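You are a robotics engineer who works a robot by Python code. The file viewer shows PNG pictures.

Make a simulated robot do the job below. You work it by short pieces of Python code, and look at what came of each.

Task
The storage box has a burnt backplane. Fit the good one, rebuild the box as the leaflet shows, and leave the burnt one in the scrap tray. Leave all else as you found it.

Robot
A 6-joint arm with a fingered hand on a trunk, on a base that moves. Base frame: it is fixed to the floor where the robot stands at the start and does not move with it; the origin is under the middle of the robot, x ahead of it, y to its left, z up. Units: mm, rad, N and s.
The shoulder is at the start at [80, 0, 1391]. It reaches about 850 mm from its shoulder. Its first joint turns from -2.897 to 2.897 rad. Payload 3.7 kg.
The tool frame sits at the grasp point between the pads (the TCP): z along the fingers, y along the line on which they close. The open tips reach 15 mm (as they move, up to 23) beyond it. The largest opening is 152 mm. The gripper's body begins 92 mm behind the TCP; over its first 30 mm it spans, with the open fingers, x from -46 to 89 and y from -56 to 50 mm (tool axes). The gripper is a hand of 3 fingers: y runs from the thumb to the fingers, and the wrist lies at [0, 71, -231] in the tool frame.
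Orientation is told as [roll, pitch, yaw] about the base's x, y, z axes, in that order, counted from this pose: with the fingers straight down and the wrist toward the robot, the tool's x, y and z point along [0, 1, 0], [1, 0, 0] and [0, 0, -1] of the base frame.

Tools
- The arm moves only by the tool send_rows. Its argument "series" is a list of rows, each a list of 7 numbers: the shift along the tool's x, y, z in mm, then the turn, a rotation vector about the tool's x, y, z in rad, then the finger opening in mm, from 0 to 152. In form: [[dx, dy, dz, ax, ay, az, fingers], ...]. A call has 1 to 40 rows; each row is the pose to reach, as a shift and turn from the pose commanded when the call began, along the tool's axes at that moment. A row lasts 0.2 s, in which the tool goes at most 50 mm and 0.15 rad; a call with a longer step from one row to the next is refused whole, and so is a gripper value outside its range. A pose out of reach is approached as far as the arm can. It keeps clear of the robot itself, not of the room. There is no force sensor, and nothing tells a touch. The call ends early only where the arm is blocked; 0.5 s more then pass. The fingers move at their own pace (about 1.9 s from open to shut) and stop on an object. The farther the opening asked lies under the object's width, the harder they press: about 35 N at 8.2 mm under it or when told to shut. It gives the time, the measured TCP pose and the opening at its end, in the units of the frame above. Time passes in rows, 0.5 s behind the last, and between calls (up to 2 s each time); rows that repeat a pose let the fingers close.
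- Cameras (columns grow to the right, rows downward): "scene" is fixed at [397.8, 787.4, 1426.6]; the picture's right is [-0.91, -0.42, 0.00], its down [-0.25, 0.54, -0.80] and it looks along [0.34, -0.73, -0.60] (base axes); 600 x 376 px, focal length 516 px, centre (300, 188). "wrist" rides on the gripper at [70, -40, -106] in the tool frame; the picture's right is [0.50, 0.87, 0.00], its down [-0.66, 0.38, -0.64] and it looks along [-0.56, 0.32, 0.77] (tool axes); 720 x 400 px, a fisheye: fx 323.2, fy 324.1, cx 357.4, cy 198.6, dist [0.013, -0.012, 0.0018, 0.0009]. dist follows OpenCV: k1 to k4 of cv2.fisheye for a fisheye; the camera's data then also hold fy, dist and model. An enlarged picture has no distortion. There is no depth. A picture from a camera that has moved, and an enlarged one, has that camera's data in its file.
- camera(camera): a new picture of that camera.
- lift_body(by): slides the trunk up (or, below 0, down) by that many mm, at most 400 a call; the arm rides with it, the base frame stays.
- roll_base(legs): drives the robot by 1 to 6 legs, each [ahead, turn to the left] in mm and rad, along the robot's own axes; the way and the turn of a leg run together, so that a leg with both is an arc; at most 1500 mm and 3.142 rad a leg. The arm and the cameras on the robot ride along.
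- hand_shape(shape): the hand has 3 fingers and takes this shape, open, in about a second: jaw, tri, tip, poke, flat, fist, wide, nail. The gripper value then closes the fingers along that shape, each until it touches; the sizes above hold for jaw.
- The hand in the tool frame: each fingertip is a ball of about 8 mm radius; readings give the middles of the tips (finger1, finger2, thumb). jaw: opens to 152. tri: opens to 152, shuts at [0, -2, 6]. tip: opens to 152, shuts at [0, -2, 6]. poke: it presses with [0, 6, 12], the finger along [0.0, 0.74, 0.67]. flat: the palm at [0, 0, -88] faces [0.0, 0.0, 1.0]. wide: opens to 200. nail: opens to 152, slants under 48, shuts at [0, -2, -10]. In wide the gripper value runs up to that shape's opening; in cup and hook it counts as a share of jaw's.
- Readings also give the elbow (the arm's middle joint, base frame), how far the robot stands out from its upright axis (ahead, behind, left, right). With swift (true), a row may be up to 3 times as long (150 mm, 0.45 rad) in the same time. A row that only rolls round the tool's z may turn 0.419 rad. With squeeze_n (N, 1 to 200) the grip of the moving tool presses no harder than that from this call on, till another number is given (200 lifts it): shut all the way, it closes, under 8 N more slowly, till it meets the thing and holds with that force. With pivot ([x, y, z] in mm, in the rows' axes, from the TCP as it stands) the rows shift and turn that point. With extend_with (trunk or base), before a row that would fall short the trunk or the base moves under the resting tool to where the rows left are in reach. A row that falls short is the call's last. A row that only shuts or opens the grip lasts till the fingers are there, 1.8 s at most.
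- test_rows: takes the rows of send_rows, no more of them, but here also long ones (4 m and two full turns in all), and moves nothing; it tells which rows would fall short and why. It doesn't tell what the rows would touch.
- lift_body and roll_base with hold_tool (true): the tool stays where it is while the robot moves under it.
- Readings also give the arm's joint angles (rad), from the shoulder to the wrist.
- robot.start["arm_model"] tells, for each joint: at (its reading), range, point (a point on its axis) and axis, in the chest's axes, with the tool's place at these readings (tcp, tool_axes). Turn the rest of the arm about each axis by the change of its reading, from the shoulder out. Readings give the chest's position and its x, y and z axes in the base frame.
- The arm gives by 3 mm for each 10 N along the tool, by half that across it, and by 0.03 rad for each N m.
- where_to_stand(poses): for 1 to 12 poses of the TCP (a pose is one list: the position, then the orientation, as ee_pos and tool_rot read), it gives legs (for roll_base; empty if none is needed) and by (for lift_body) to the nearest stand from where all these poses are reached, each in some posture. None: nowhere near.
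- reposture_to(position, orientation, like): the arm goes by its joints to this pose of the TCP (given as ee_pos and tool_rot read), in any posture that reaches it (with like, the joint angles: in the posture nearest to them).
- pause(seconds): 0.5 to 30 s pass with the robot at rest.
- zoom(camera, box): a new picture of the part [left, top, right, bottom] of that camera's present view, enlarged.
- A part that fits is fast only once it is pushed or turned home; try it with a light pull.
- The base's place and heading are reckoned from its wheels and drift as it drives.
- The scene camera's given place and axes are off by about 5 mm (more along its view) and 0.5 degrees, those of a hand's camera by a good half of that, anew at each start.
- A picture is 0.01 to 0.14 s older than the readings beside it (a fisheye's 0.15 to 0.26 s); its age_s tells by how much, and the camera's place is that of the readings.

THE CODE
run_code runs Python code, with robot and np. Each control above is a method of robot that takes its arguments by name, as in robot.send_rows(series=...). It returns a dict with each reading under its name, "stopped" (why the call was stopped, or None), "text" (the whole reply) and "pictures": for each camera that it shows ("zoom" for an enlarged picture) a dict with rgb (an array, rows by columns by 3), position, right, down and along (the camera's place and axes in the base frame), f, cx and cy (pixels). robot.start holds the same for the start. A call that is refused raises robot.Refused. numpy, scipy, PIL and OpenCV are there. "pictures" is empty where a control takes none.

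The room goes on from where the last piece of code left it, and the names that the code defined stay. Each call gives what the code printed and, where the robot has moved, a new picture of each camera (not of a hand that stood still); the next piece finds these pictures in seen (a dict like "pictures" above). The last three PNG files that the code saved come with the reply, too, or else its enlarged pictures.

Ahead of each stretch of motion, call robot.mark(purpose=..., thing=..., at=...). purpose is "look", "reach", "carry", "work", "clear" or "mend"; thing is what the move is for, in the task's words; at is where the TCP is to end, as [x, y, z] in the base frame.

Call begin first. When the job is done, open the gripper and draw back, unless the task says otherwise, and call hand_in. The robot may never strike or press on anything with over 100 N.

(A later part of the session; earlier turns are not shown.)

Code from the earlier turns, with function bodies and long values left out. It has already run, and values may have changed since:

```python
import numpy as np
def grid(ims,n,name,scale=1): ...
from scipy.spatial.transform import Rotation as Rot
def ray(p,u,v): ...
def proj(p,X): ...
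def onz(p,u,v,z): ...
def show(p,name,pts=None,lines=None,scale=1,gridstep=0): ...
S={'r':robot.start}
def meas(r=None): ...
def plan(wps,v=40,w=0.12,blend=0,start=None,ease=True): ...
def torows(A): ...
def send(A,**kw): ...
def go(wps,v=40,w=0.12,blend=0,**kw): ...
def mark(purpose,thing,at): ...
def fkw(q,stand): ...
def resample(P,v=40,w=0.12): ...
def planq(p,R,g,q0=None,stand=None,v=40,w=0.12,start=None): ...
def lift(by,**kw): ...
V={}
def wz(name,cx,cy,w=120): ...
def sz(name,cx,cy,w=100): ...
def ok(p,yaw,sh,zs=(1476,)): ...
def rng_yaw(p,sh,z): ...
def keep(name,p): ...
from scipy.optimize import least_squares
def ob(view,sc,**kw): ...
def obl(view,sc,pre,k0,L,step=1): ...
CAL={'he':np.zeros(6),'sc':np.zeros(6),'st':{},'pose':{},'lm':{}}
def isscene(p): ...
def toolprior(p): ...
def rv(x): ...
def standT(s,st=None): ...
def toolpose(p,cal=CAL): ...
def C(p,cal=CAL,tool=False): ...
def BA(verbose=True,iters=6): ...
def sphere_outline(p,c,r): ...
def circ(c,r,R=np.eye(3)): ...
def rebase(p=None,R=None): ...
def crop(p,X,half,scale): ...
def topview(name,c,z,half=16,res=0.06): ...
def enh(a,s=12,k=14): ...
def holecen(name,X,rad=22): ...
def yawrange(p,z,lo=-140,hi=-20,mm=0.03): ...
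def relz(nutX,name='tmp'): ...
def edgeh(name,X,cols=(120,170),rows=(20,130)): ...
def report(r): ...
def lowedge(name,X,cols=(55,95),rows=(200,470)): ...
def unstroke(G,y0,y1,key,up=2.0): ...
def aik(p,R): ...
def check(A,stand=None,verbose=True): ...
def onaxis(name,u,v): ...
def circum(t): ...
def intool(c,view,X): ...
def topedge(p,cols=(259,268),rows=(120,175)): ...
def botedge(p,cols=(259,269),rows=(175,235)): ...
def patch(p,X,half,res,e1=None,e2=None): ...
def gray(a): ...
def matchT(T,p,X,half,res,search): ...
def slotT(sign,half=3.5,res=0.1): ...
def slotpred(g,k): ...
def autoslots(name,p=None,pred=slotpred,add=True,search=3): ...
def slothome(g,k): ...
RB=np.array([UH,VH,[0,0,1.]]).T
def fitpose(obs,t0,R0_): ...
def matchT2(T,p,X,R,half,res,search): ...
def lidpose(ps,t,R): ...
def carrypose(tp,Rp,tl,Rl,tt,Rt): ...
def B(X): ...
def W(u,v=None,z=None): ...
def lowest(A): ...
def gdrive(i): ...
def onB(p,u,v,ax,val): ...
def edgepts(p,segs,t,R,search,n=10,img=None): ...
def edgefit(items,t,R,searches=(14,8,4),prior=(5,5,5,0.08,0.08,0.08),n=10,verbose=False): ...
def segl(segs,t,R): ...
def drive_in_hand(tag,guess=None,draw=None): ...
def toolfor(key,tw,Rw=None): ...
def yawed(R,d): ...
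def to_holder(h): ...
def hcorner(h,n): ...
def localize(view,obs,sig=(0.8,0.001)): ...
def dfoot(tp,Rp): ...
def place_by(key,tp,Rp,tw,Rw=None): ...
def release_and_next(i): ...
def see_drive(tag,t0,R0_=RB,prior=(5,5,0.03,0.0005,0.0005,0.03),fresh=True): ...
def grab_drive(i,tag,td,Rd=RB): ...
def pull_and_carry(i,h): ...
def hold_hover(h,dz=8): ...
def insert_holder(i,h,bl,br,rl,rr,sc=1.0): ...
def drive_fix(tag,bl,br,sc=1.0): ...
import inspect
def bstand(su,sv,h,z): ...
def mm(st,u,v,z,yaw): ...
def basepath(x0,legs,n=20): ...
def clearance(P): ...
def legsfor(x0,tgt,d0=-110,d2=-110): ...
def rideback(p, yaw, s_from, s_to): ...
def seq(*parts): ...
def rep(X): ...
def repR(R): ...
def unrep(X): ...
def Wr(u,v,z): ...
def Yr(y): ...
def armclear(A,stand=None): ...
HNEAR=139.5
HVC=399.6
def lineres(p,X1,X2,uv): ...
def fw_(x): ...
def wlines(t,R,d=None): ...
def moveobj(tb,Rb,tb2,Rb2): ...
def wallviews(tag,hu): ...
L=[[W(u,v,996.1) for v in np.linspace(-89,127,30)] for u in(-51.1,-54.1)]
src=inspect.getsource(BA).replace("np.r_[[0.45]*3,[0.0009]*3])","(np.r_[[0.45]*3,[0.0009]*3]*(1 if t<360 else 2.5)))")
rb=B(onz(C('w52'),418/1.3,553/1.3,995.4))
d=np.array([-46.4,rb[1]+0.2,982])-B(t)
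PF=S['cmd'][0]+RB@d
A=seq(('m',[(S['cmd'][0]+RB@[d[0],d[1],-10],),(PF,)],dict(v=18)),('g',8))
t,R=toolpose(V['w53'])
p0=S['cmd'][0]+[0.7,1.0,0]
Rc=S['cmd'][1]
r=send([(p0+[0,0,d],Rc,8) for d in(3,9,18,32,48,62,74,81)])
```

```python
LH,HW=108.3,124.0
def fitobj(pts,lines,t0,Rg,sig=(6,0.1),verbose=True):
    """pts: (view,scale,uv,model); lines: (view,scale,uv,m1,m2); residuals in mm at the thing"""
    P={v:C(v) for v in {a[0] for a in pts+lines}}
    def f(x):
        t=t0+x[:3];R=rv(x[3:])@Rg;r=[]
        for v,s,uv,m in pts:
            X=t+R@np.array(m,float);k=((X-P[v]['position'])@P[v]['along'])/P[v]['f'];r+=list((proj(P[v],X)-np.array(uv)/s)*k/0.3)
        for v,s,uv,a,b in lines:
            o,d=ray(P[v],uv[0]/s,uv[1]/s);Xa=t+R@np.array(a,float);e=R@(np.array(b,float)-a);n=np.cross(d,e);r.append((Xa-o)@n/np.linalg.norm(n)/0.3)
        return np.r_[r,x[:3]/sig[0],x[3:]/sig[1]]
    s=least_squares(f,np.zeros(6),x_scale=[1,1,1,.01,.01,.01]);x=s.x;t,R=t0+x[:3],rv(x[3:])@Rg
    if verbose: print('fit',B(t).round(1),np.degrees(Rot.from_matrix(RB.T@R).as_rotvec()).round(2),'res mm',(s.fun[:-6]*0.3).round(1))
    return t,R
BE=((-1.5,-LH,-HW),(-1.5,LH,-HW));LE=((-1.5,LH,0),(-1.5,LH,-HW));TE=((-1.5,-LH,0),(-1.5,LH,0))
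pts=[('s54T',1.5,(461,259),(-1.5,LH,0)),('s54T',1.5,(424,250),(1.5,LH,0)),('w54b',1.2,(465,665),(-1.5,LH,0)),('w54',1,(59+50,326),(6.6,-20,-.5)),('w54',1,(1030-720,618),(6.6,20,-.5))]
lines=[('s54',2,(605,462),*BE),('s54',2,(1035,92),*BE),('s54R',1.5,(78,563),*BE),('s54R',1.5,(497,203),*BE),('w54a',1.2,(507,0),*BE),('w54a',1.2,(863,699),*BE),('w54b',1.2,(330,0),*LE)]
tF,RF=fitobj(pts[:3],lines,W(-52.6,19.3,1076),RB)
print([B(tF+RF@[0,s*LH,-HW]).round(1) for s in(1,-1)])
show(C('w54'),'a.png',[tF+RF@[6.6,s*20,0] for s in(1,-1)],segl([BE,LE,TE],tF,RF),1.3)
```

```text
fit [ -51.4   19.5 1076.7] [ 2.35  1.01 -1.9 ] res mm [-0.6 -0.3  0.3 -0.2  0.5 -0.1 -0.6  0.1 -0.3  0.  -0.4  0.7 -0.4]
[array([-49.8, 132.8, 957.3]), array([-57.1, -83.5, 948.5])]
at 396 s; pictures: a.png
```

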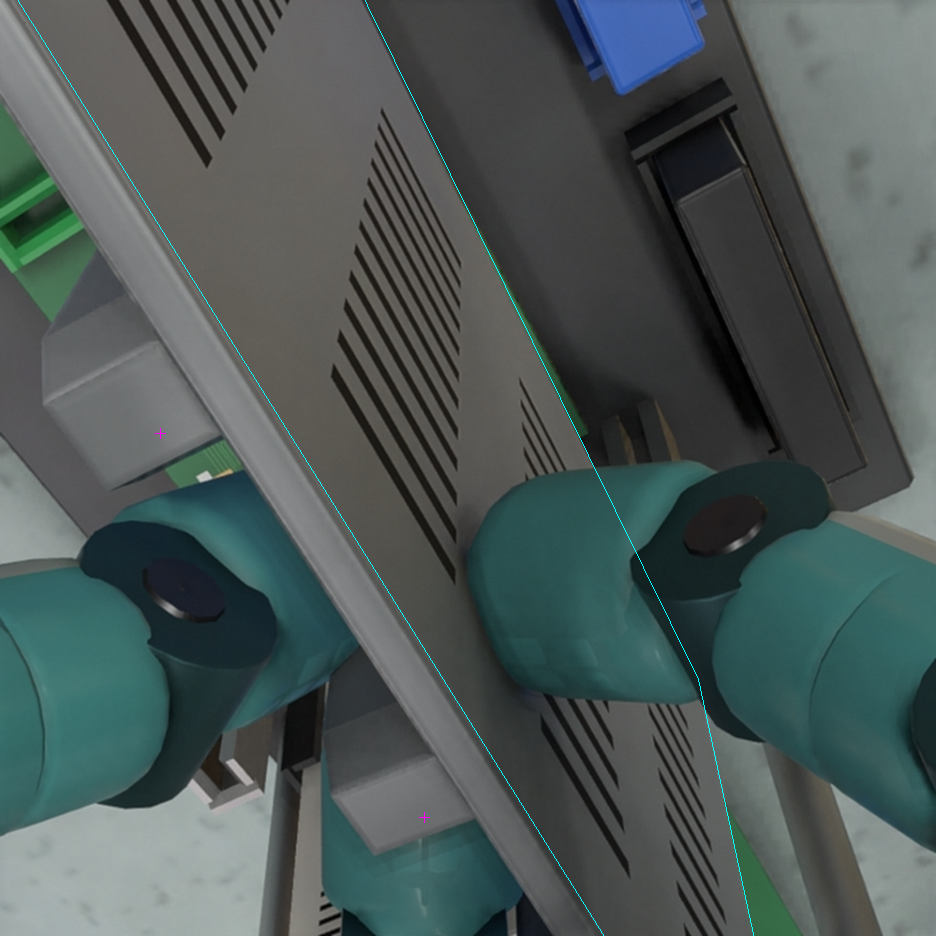

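```python
tb=tF+RF@[0,0,-HW];Rb=RF
def wp(u,v,z): return moveobj(tb,Rb,W(u,v,z),RB)
A=plan([wp(-20,19.3,957),wp(118,21,957),wp(128,190,940),wp(HNEAR,399.4,908),wp(HNEAR,399.4,890)],v=34,blend=0.5)
assert check(A);print(armclear(A),[B(a[0]).round().tolist() for a in A[:10]])
r=send(A,squeeze_n=30);print(r['fingertips'])
def wallviews(tag,hu):
    X=[W(hu,508,884),W(hu,290,884),W(hu,508,1005)];uv=proj(C('s41'),X)
    sz('s%sL'%tag,*uv[0],50);sz('s%sR'%tag,*uv[1],50);sz('s%sT'%tag,*uv[2],50);wz('w%sb'%tag,370,70,140);wz('w%s'%tag,370,140,200)
    grid([V['s%s%s'%(tag,k)] for k in 'LRT'],2,'a.png',1.5)
    hl=[[W(u,v,881.3) for v in np.linspace(287,512,30)] for u in(hu-5.15,hu+5.15)]
    grid([V['w%sb'%tag]['rgb'],show(C('w%sb'%tag),None,None,hl)],2,'b.png',1.3)
wallviews('55',HNEAR)
```

```text
rows 19 min margin 0.10 at 0 max joint step 0.14
(141, 3, (-60.5, 161.6, 1050), [-166.0, 213.0, 1138.0]) [[-29.0, 38.0, 1061.0], [-1.0, 38.0, 1063.0], [32.0, 38.0, 1063.0], [65.0, 39.0, 1063.0], [97.0, 39.0, 1063.0], [123.0, 47.0, 1062.0], [127.0, 77.0, 1059.0], [129.0, 110.0, 1056.0], [131.0, 143.0, 1053.0], [133.0, 175.0, 1049.0]]
t 400.2  pos [833.3 432.8 994.1] yaw 115.7 err [ 0.6  1.8 -1.9] [-0.2  0.1  0.1] gap 20.7 trunk 1405.0
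[[10.8, 5.6, 3.2], [-11.1, 6.2, 4.0], [0.3, -13.1, 3.4]]
at 400 s; pictures: scene, wrist, a.png, b.png
```

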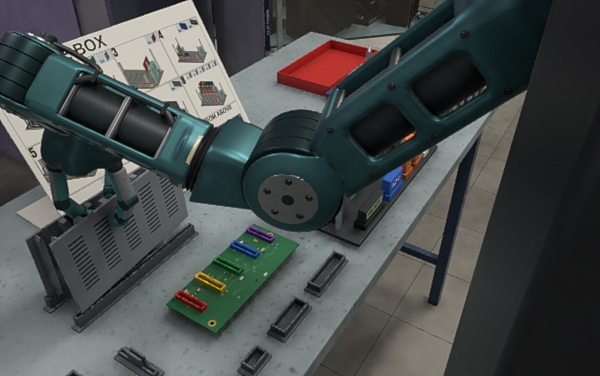

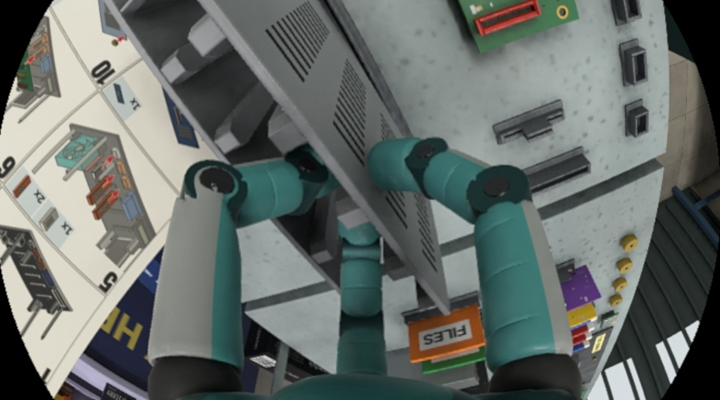

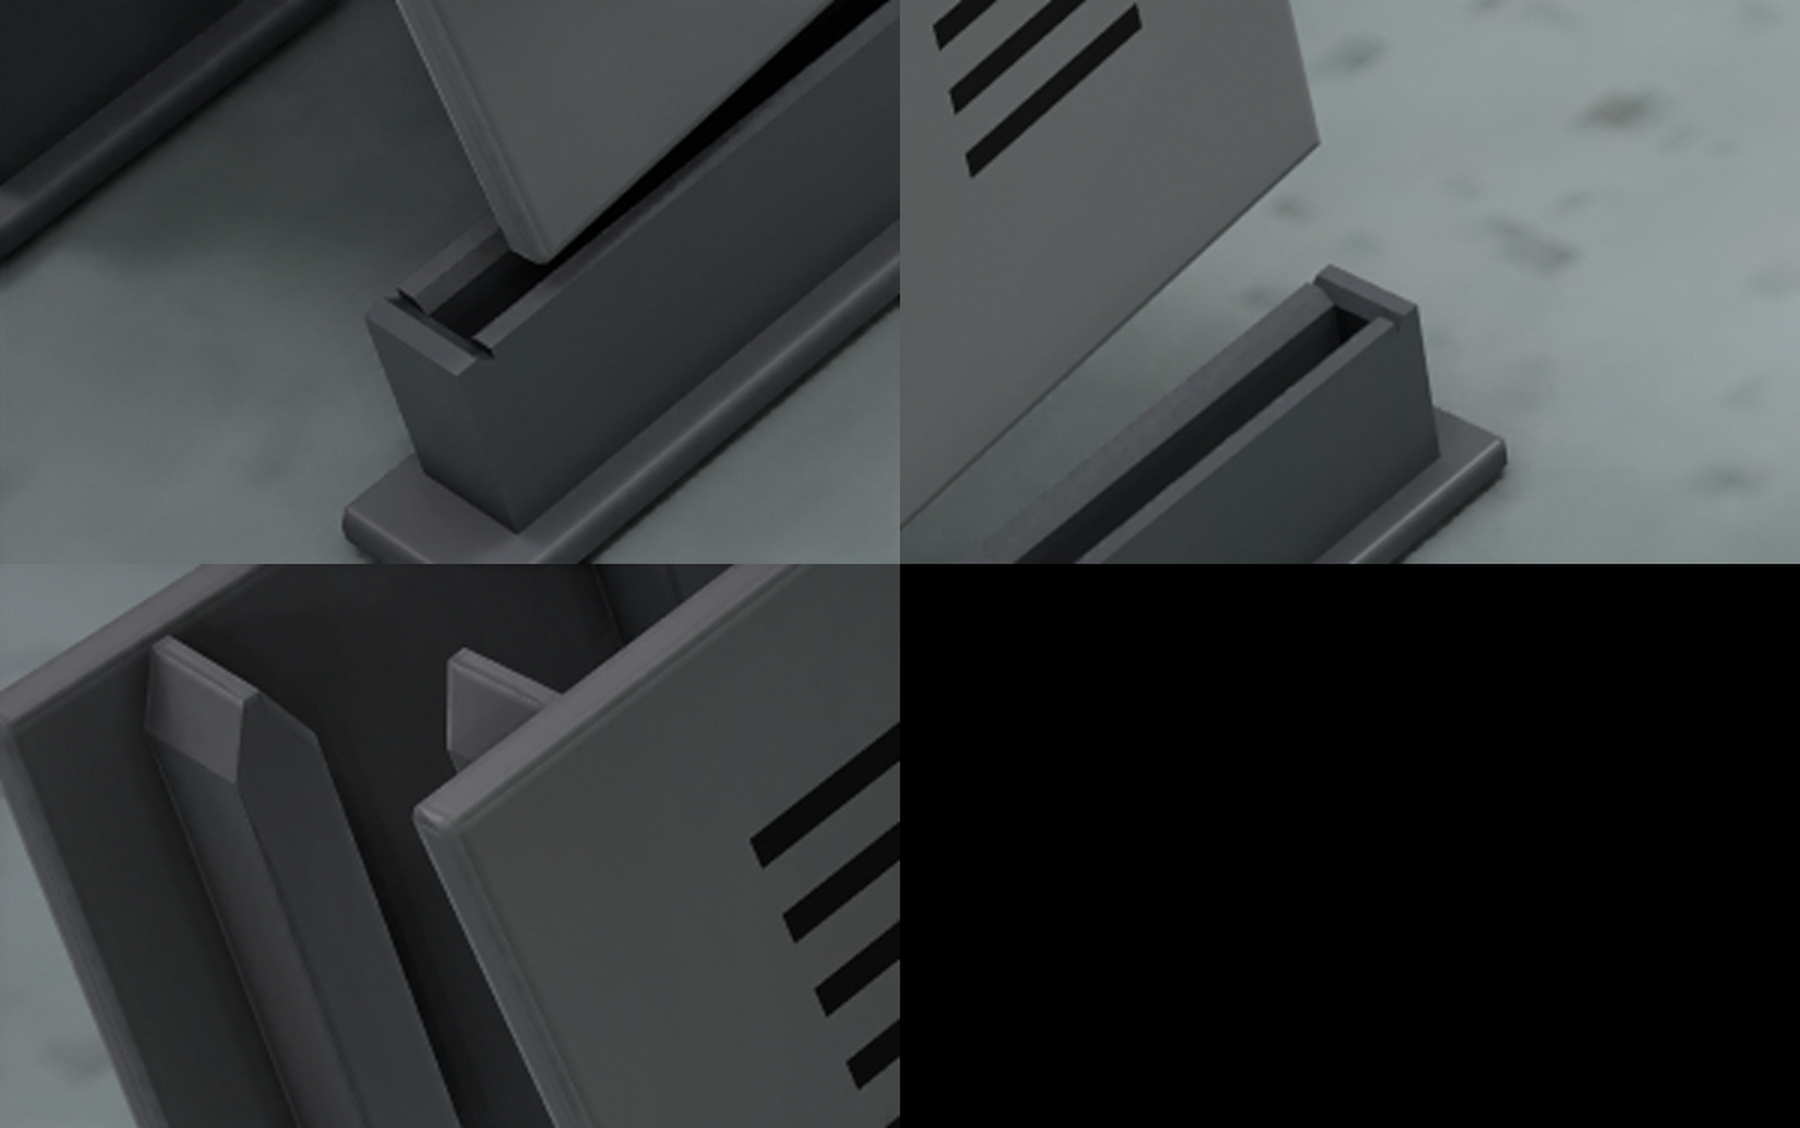

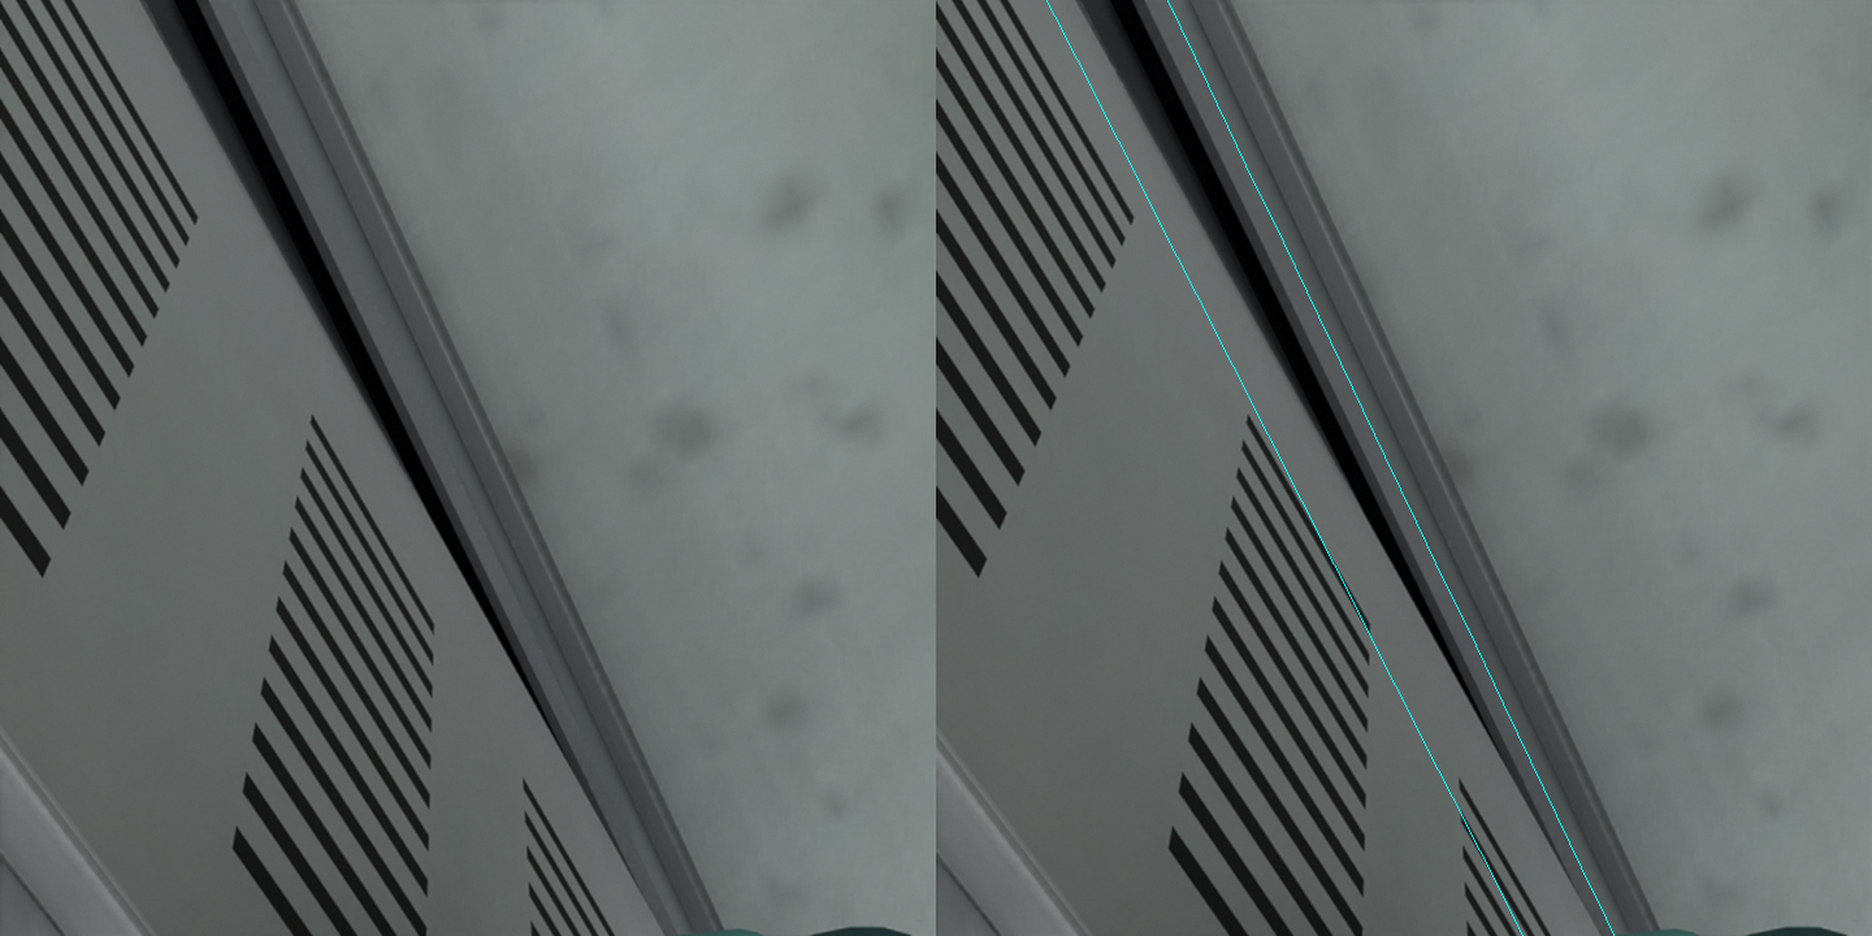

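```python
def shiftview(view,d):
    """moves the stored tool pose of this picture's instant by d (box axes)"""
    t=V[view]['t'];x=CAL['pose'].get(t,np.zeros(6)).copy();x[:3]+=RB@np.array(d,float);CAL['pose'][t]=x
e=[B(onz(C('w55b'),u/1.3,v/1.3,880.3)) for u,v in((199,0),(552,727))];print(np.round(e,1))
print([B(onz(C('w49b'),u/1.3,v/1.3,880.3)).round(1) for u,v in((73,105),(215,372),(424,737))])
shiftview('w55b',[137.3-np.mean(e,0)[0],0,0])
pts=[('s55L',1.5,(548,264),(-1.5,LH,-HW)),('s55L',1.5,(513,250),(1.5,LH,-HW)),('s55R',1.5,(421,145),(-1.5,-LH,-HW)),('s55T',1.5,(446,268),(-1.5,LH,0)),('s55T',1.5,(413,247),(1.5,LH,0))]
lines=[('w55b',1.3,(139,0),*BE),('w55b',1.3,(552,727),*BE),('w55b',1.3,(668,928),*BE),('w55b',1.3,(0,728),*TE),('w55b',1.3,(153,936),*TE)]
tF,RF=fitobj(pts,lines,W(HNEAR,399.4,1014),RB)
print([B(tF+RF@[0,s*LH,-HW]).round(1) for s in(1,-1)])
```

```text
[[137.2 355.3 880.3]
 [137.3 436.4 880.3]]
[array([196.1, 350.7, 880.3]), array([197. , 377.2, 880.3]), array([197. , 421.7, 880.3])]
fit [ 141.5  402.2 1015.6] [-2.71  1.1   2.75] res mm [-0.1  0.   0.4 -0.1 -0.3  0.  -0.1 -0.2  0.   0.2 -0.4 -0.   0.3  0.1 -0.1]
[array([134. , 504.3, 886.7]), array([144.5, 288.2, 896.9])]
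at 400 s; pictures: none, as the robot has not moved
```

```python
tb=tF+RF@[0,0,-HW]
p,R=moveobj(tb,RF,W(HNEAR,399.4,885.5),RB);pm,Rm=moveobj(tb,RF,W(HNEAR,399,890),RB)
r=send([(pm,Rm,8),(p,R,8)]);print(r['fingertips'])
wallviews('56',HNEAR)
```

```text
t 401.1  pos [833.8 429.3 988.2] yaw 112.8 err [ 2.   0.2 -2.5] [-0.2  0.  -0.1] gap 20.6 trunk 1404.4
[[10.8, 5.6, 3.2], [-11.1, 6.2, 4.0], [0.0, -12.2, 3.1]]
at 401 s; pictures: scene, wrist, a.png, b.png
```

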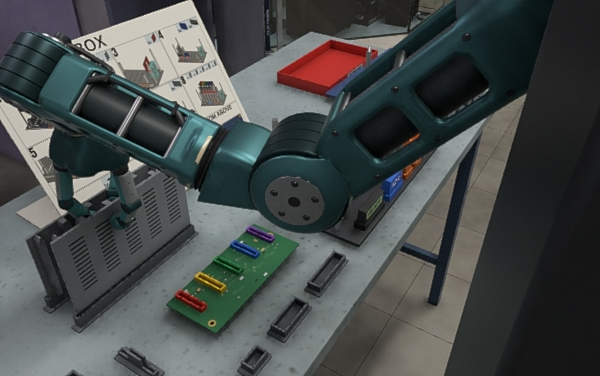

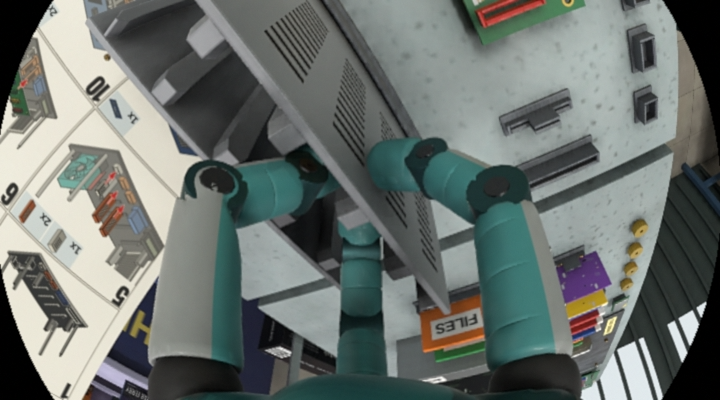

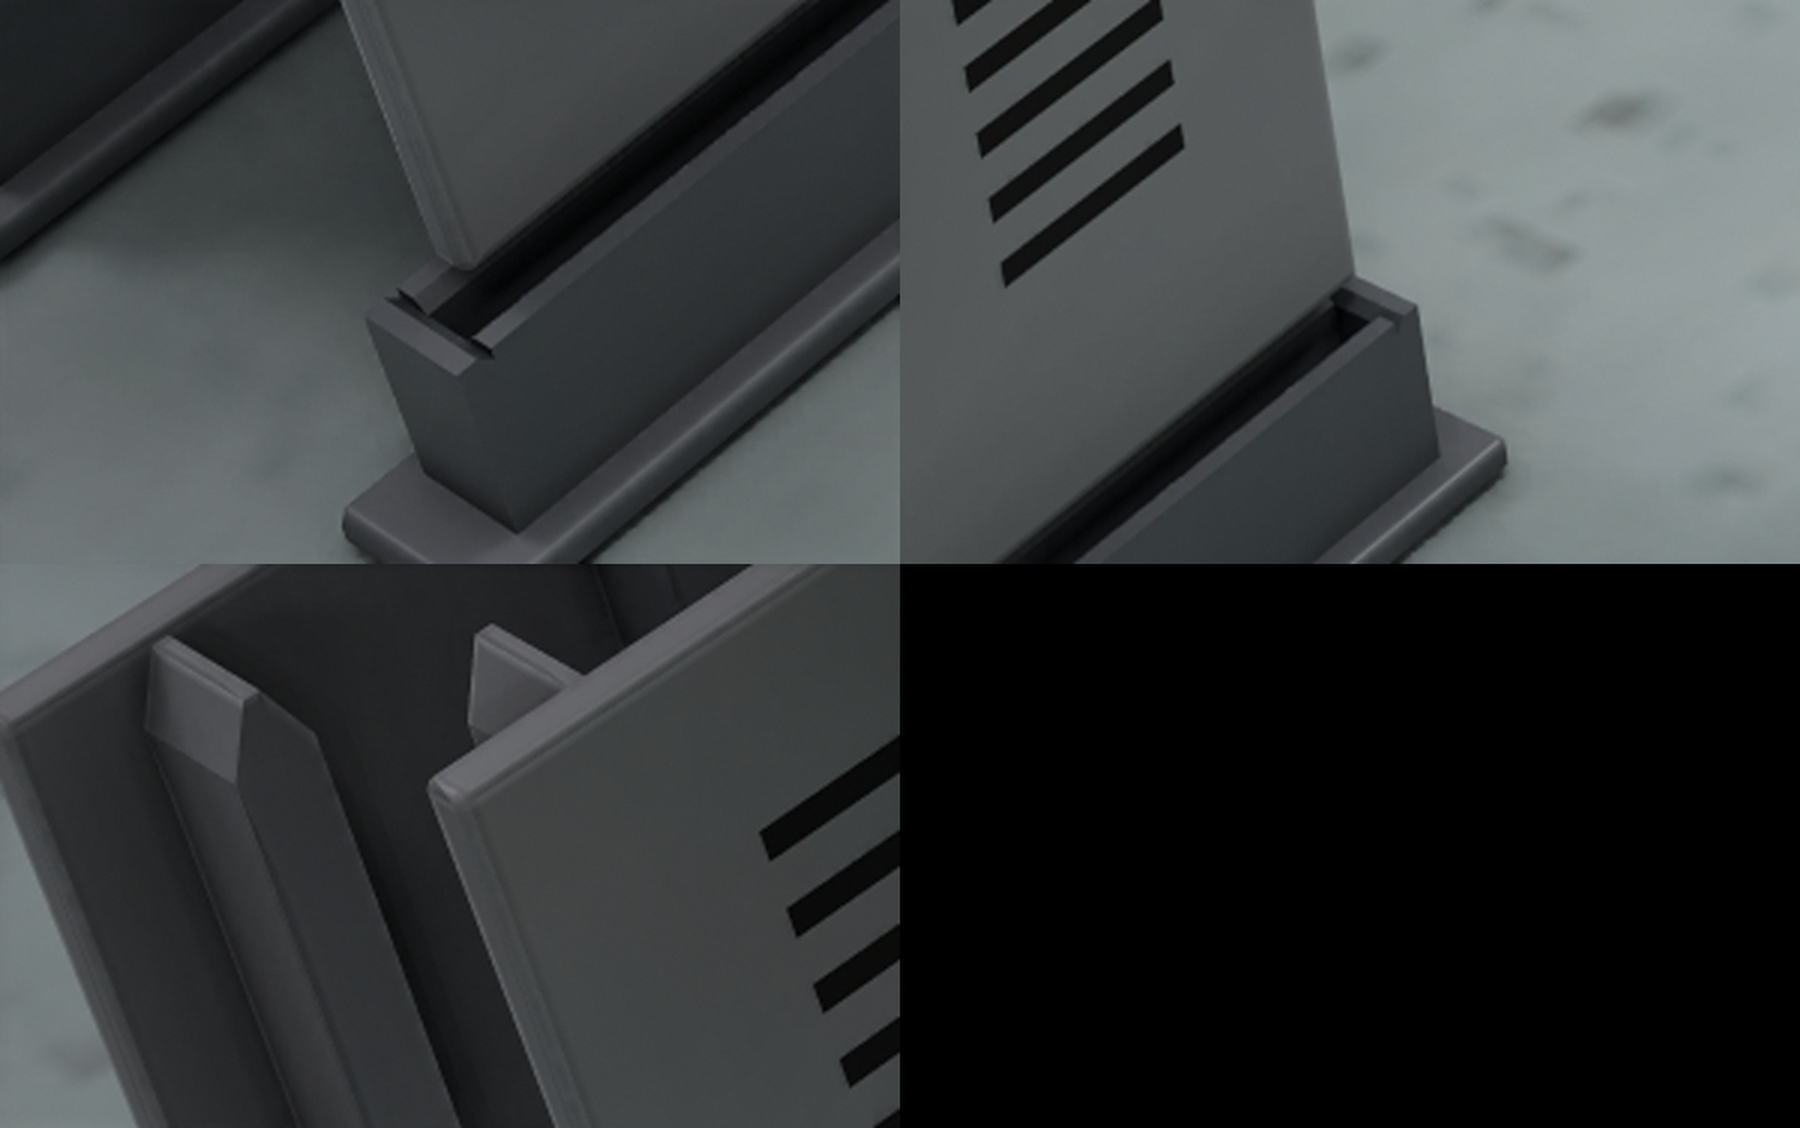

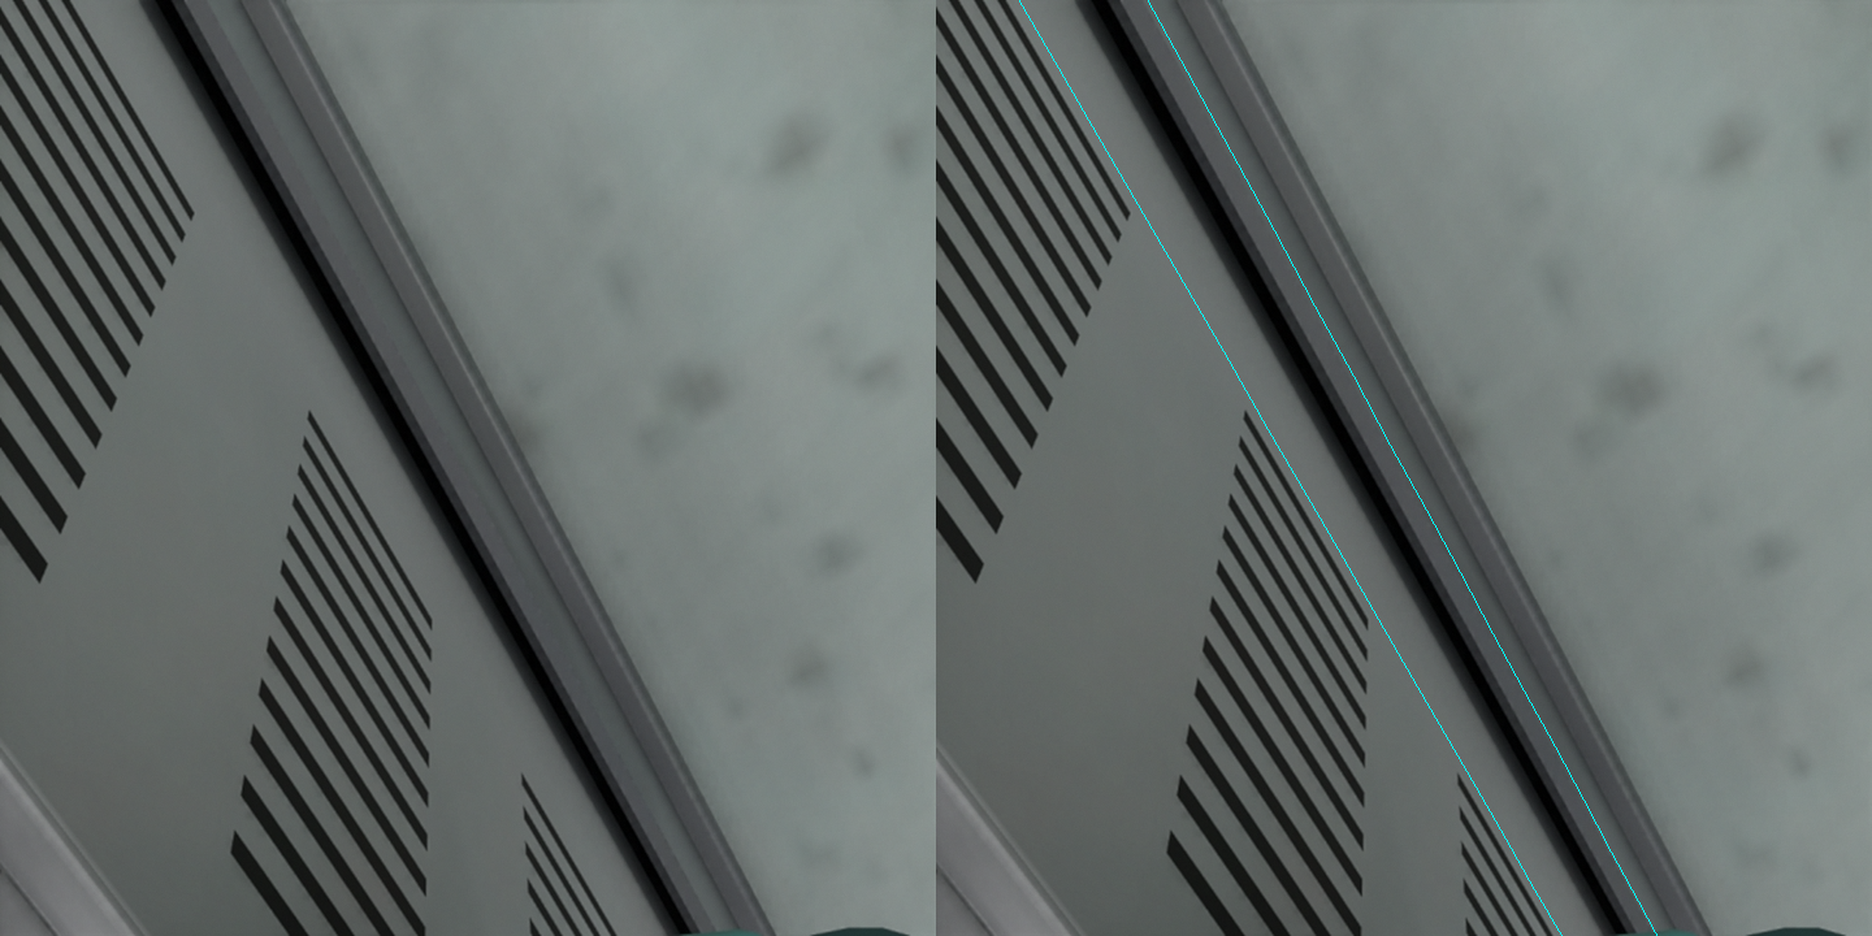

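```python
e=[B(onz(C('w56b'),u/1.3,v/1.3,880.3)) for u,v in((181,0),(693,928))];print(np.round(e,1))
shiftview('w56b',[137.3-np.mean(e,0)[0],0,0])
pts=[('s56L',1.5,(472,270),(-1.5,LH,-HW)),('s56L',1.5,(438,257),(1.5,LH,-HW)),('s56R',1.5,(455,277),(-1.5,-LH,-HW)),('s56T',1.5,(462,242),(-1.5,LH,0)),('s56T',1.5,(428,220),(1.5,LH,0))]
lines=[('w56b',1.3,(138,0),*BE),('w56b',1.3,(670,932),*BE),('w56b',1.3,(0,738),*TE),('w56b',1.3,(150,936),*TE)]
tF,RF=fitobj(pts,lines,W(HNEAR,399.4,1010),RB)
bb=[B(tF+RF@[0,s*LH,-HW]).round(1) for s in(1,-1)];print(bb)
if max(abs(b[0]-HNEAR) for b in bb)<2.2 and abs((bb[0][1]+bb[1][1])/2-399.4)<2.2:
    tb=tF+RF@[0,0,-HW];p1,R1=moveobj(tb,RF,W(HNEAR,399.4,882),RB)
    r=send([(p1-[0,0,d],R1,8) for d in(0,4,10,15.5,18.3)]);print(r['fingertips'])
    wallviews('57',HNEAR);grid([V['w56'],V['w57']],2,'b.png')
```

```text
[[137.1 356.6 880.3]
 [137.1 468.8 880.3]]
fit [ 141.2  398.2 1007.7] [-0.14  0.02  0.03] res mm [-0.1 -0.   0.4 -0.3 -0.4  0.1 -0.2 -0.1  0.1  0.2 -0.3  0.2 -0.  -0.1]
[array([141.1, 506.2, 883.5]), array([141.2, 289.6, 884. ])]
t 402.6  pos [832.6 437.5 974.5] yaw 113.2 err [2.4 7.  3.8] [-0.2 -0.4  0.4] gap 21.1 trunk 1405.0
[[10.8, 5.6, 3.2], [-10.9, 6.7, 3.6], [0.2, -13.4, 2.1]]
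at 403 s; pictures: scene, wrist, a.png, b.png
```

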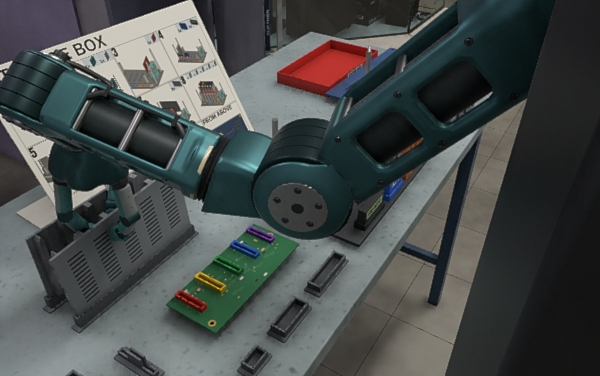

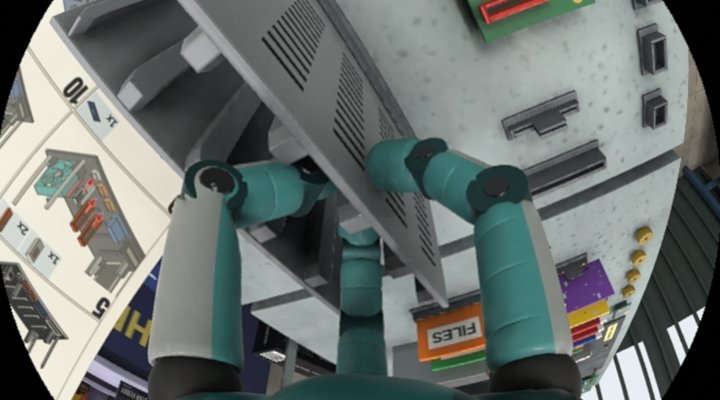

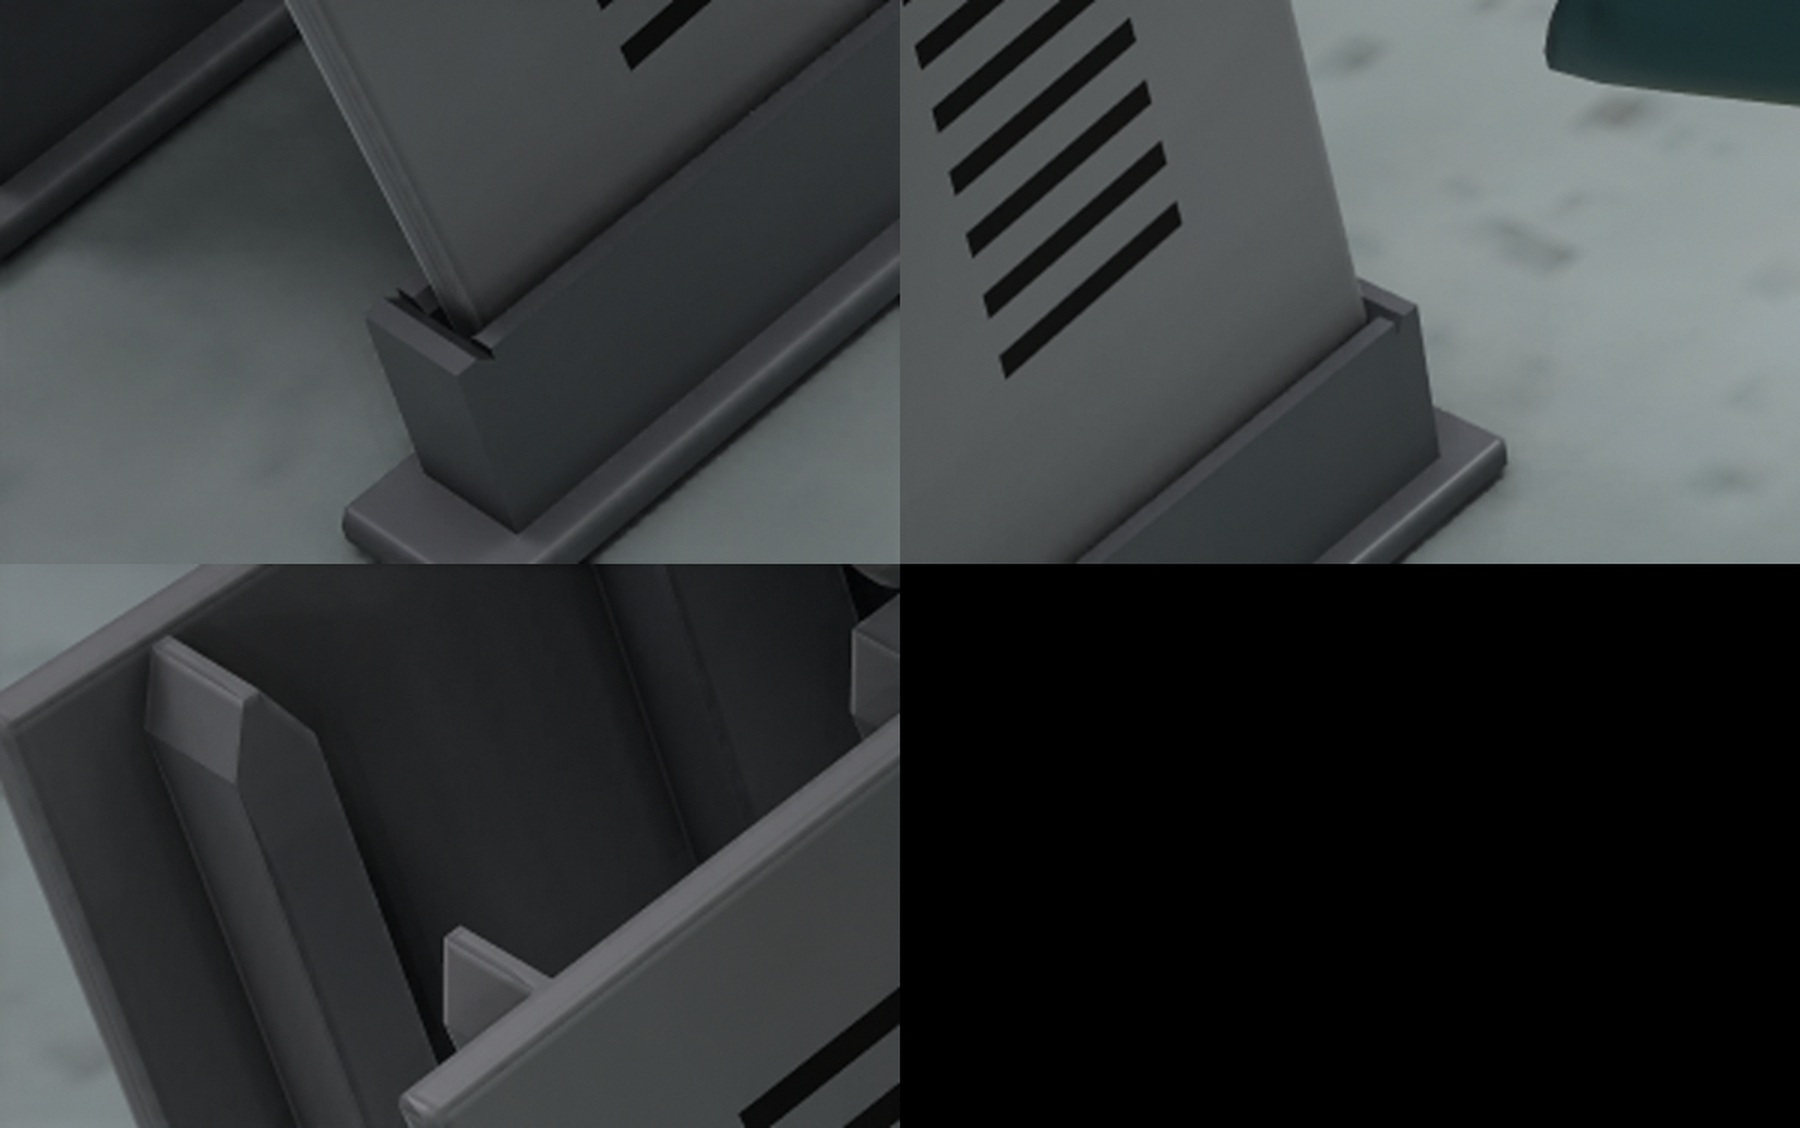

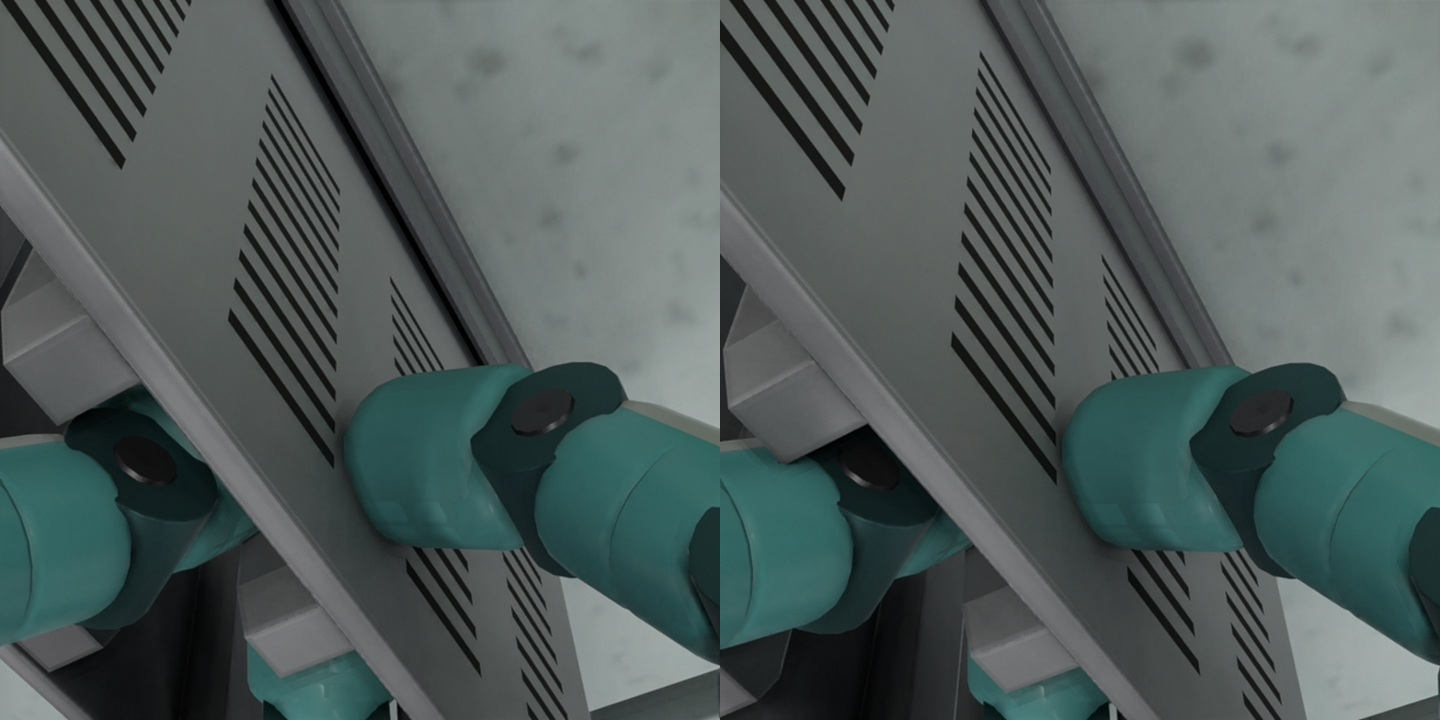

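```python
# model places of two vent corners from the last good fit
def onwall(view,s,uv,t,R,x=-1.5):
    o,d=ray(C(view),uv[0]/s,uv[1]/s);o,d=R.T@(o-t),R.T@d;return o+d*(x-o[0])/d[0]
vR=onwall('s56R',1.5,(105,288),tF,RF);vR2=onwall('s56R',1.5,(285,148),tF,RF);vT=onwall('s56T',1.5,(759,267),tF,RF)
wa=onwall('w56',1,(272,74),tF,RF);wb=onwall('w56',1,(122,169),tF,RF);wc=onwall('w56',1,(333,468),tF,RF);wd=onwall('w56',1,(481,677),tF,RF)
print(np.round([vR,vR2,vT,wa,wb,wc,wd],1))
pts=[('s57R',1.5,(106,380),vR),('s57R',1.5,(282,223),vR2),('s57T',1.5,(739,551),vT),('w57',1,(260,51),wa),('w57',1,(123,201),wb),('w57',1,(336,486),wc),('w57',1,(479,675),wd)]
lines=[('s57L',1.5,(318,0),*LE),('s57L',1.5,(482,322),*LE),('s57R',1.5,(390,0),(-1.5,-LH,0),(-1.5,-LH,-HW)),('s57R',1.5,(468,315),(-1.5,-LH,0),(-1.5,-LH,-HW))]
t2,R2=fitobj(pts,lines,W(HNEAR,403,993),RB)
print([B(t2+R2@[0,s*LH,-HW]).round(1) for s in(1,-1)],B(toolpose(V['w57'])[0]))
```

```text
[[ -1.5 -70.  -97.5]
 [ -1.5 -92.  -97.5]
 [ -1.5  90.2 -16.6]
 [ -1.5 -11.7 -96.8]
 [ -1.5 -29.7 -16.4]
 [ -1.5  10.4 -16.2]
 [ -1.5  50.7 -16.2]]
fit [139.8 408.2 995.6] [-4.35  0.56  0.08] res mm [ 0.3 -0.2  0.4 -0.1  0.1 -0.   0.1 -0.2 -0.1  0.1 -0.1 -0.1  0.1 -0.   0.4  0.2  0.3  0.4]
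[array([138.4, 506.8, 863.8]), array([138.8, 290.8, 880.2])] [144.   425.49 973.98]
at 403 s; pictures: none, as the robot has not moved
```

```python
mark('mend','front wall',S['cmd'][0]+[0,0,10])
pm,Rm=meas();free=np.array([1.8,0.6,-1.8])
virt=(pm-free,rv(np.radians([0.2,0,0.1]))@Rm)
def moveobj(tb,Rb,tb2,Rb2,base=None):
    pc,Rc=base or S['cmd'];D=repR(Rb2)@repR(Rb).T
    return rep(tb2)+D@(pc-rep(tb)),D@Rc
tr=t2+R2@[0,-LH,-HW]
Rh=RB@rv(np.radians([-2.2,0.3,0]))
A=[(*virt,8),(*moveobj(tr,R2,W(139.3,291.2,882),Rh,virt),8),(*moveobj(tr,R2,W(139.6,291.4,883.5),RB,virt),8)]
print([(a[0]-S['cmd'][0]).round(1) for a in A]);assert check(A)
r=send(A);print(r['fingertips'])
wallviews('58',HNEAR)
```

```text
[array([0.6, 6.4, 5.6]), array([ 0.4,  3.1, 12.3]), array([-0.2, -0.7, 18.8])]
rows 3 min margin 0.27 at 2 max joint step 0.05
t 403.7  pos [833.  430.4 988.7] yaw 113.4 err [ 3.   0.6 -0.8] [-0.1  0.   0.2] gap 21.1 trunk 1405.6
[[10.8, 5.6, 3.2], [-11.2, 5.3, 4.2], [0.2, -13.4, 2.1]]
at 404 s; pictures: scene, wrist, a.png, b.png
```

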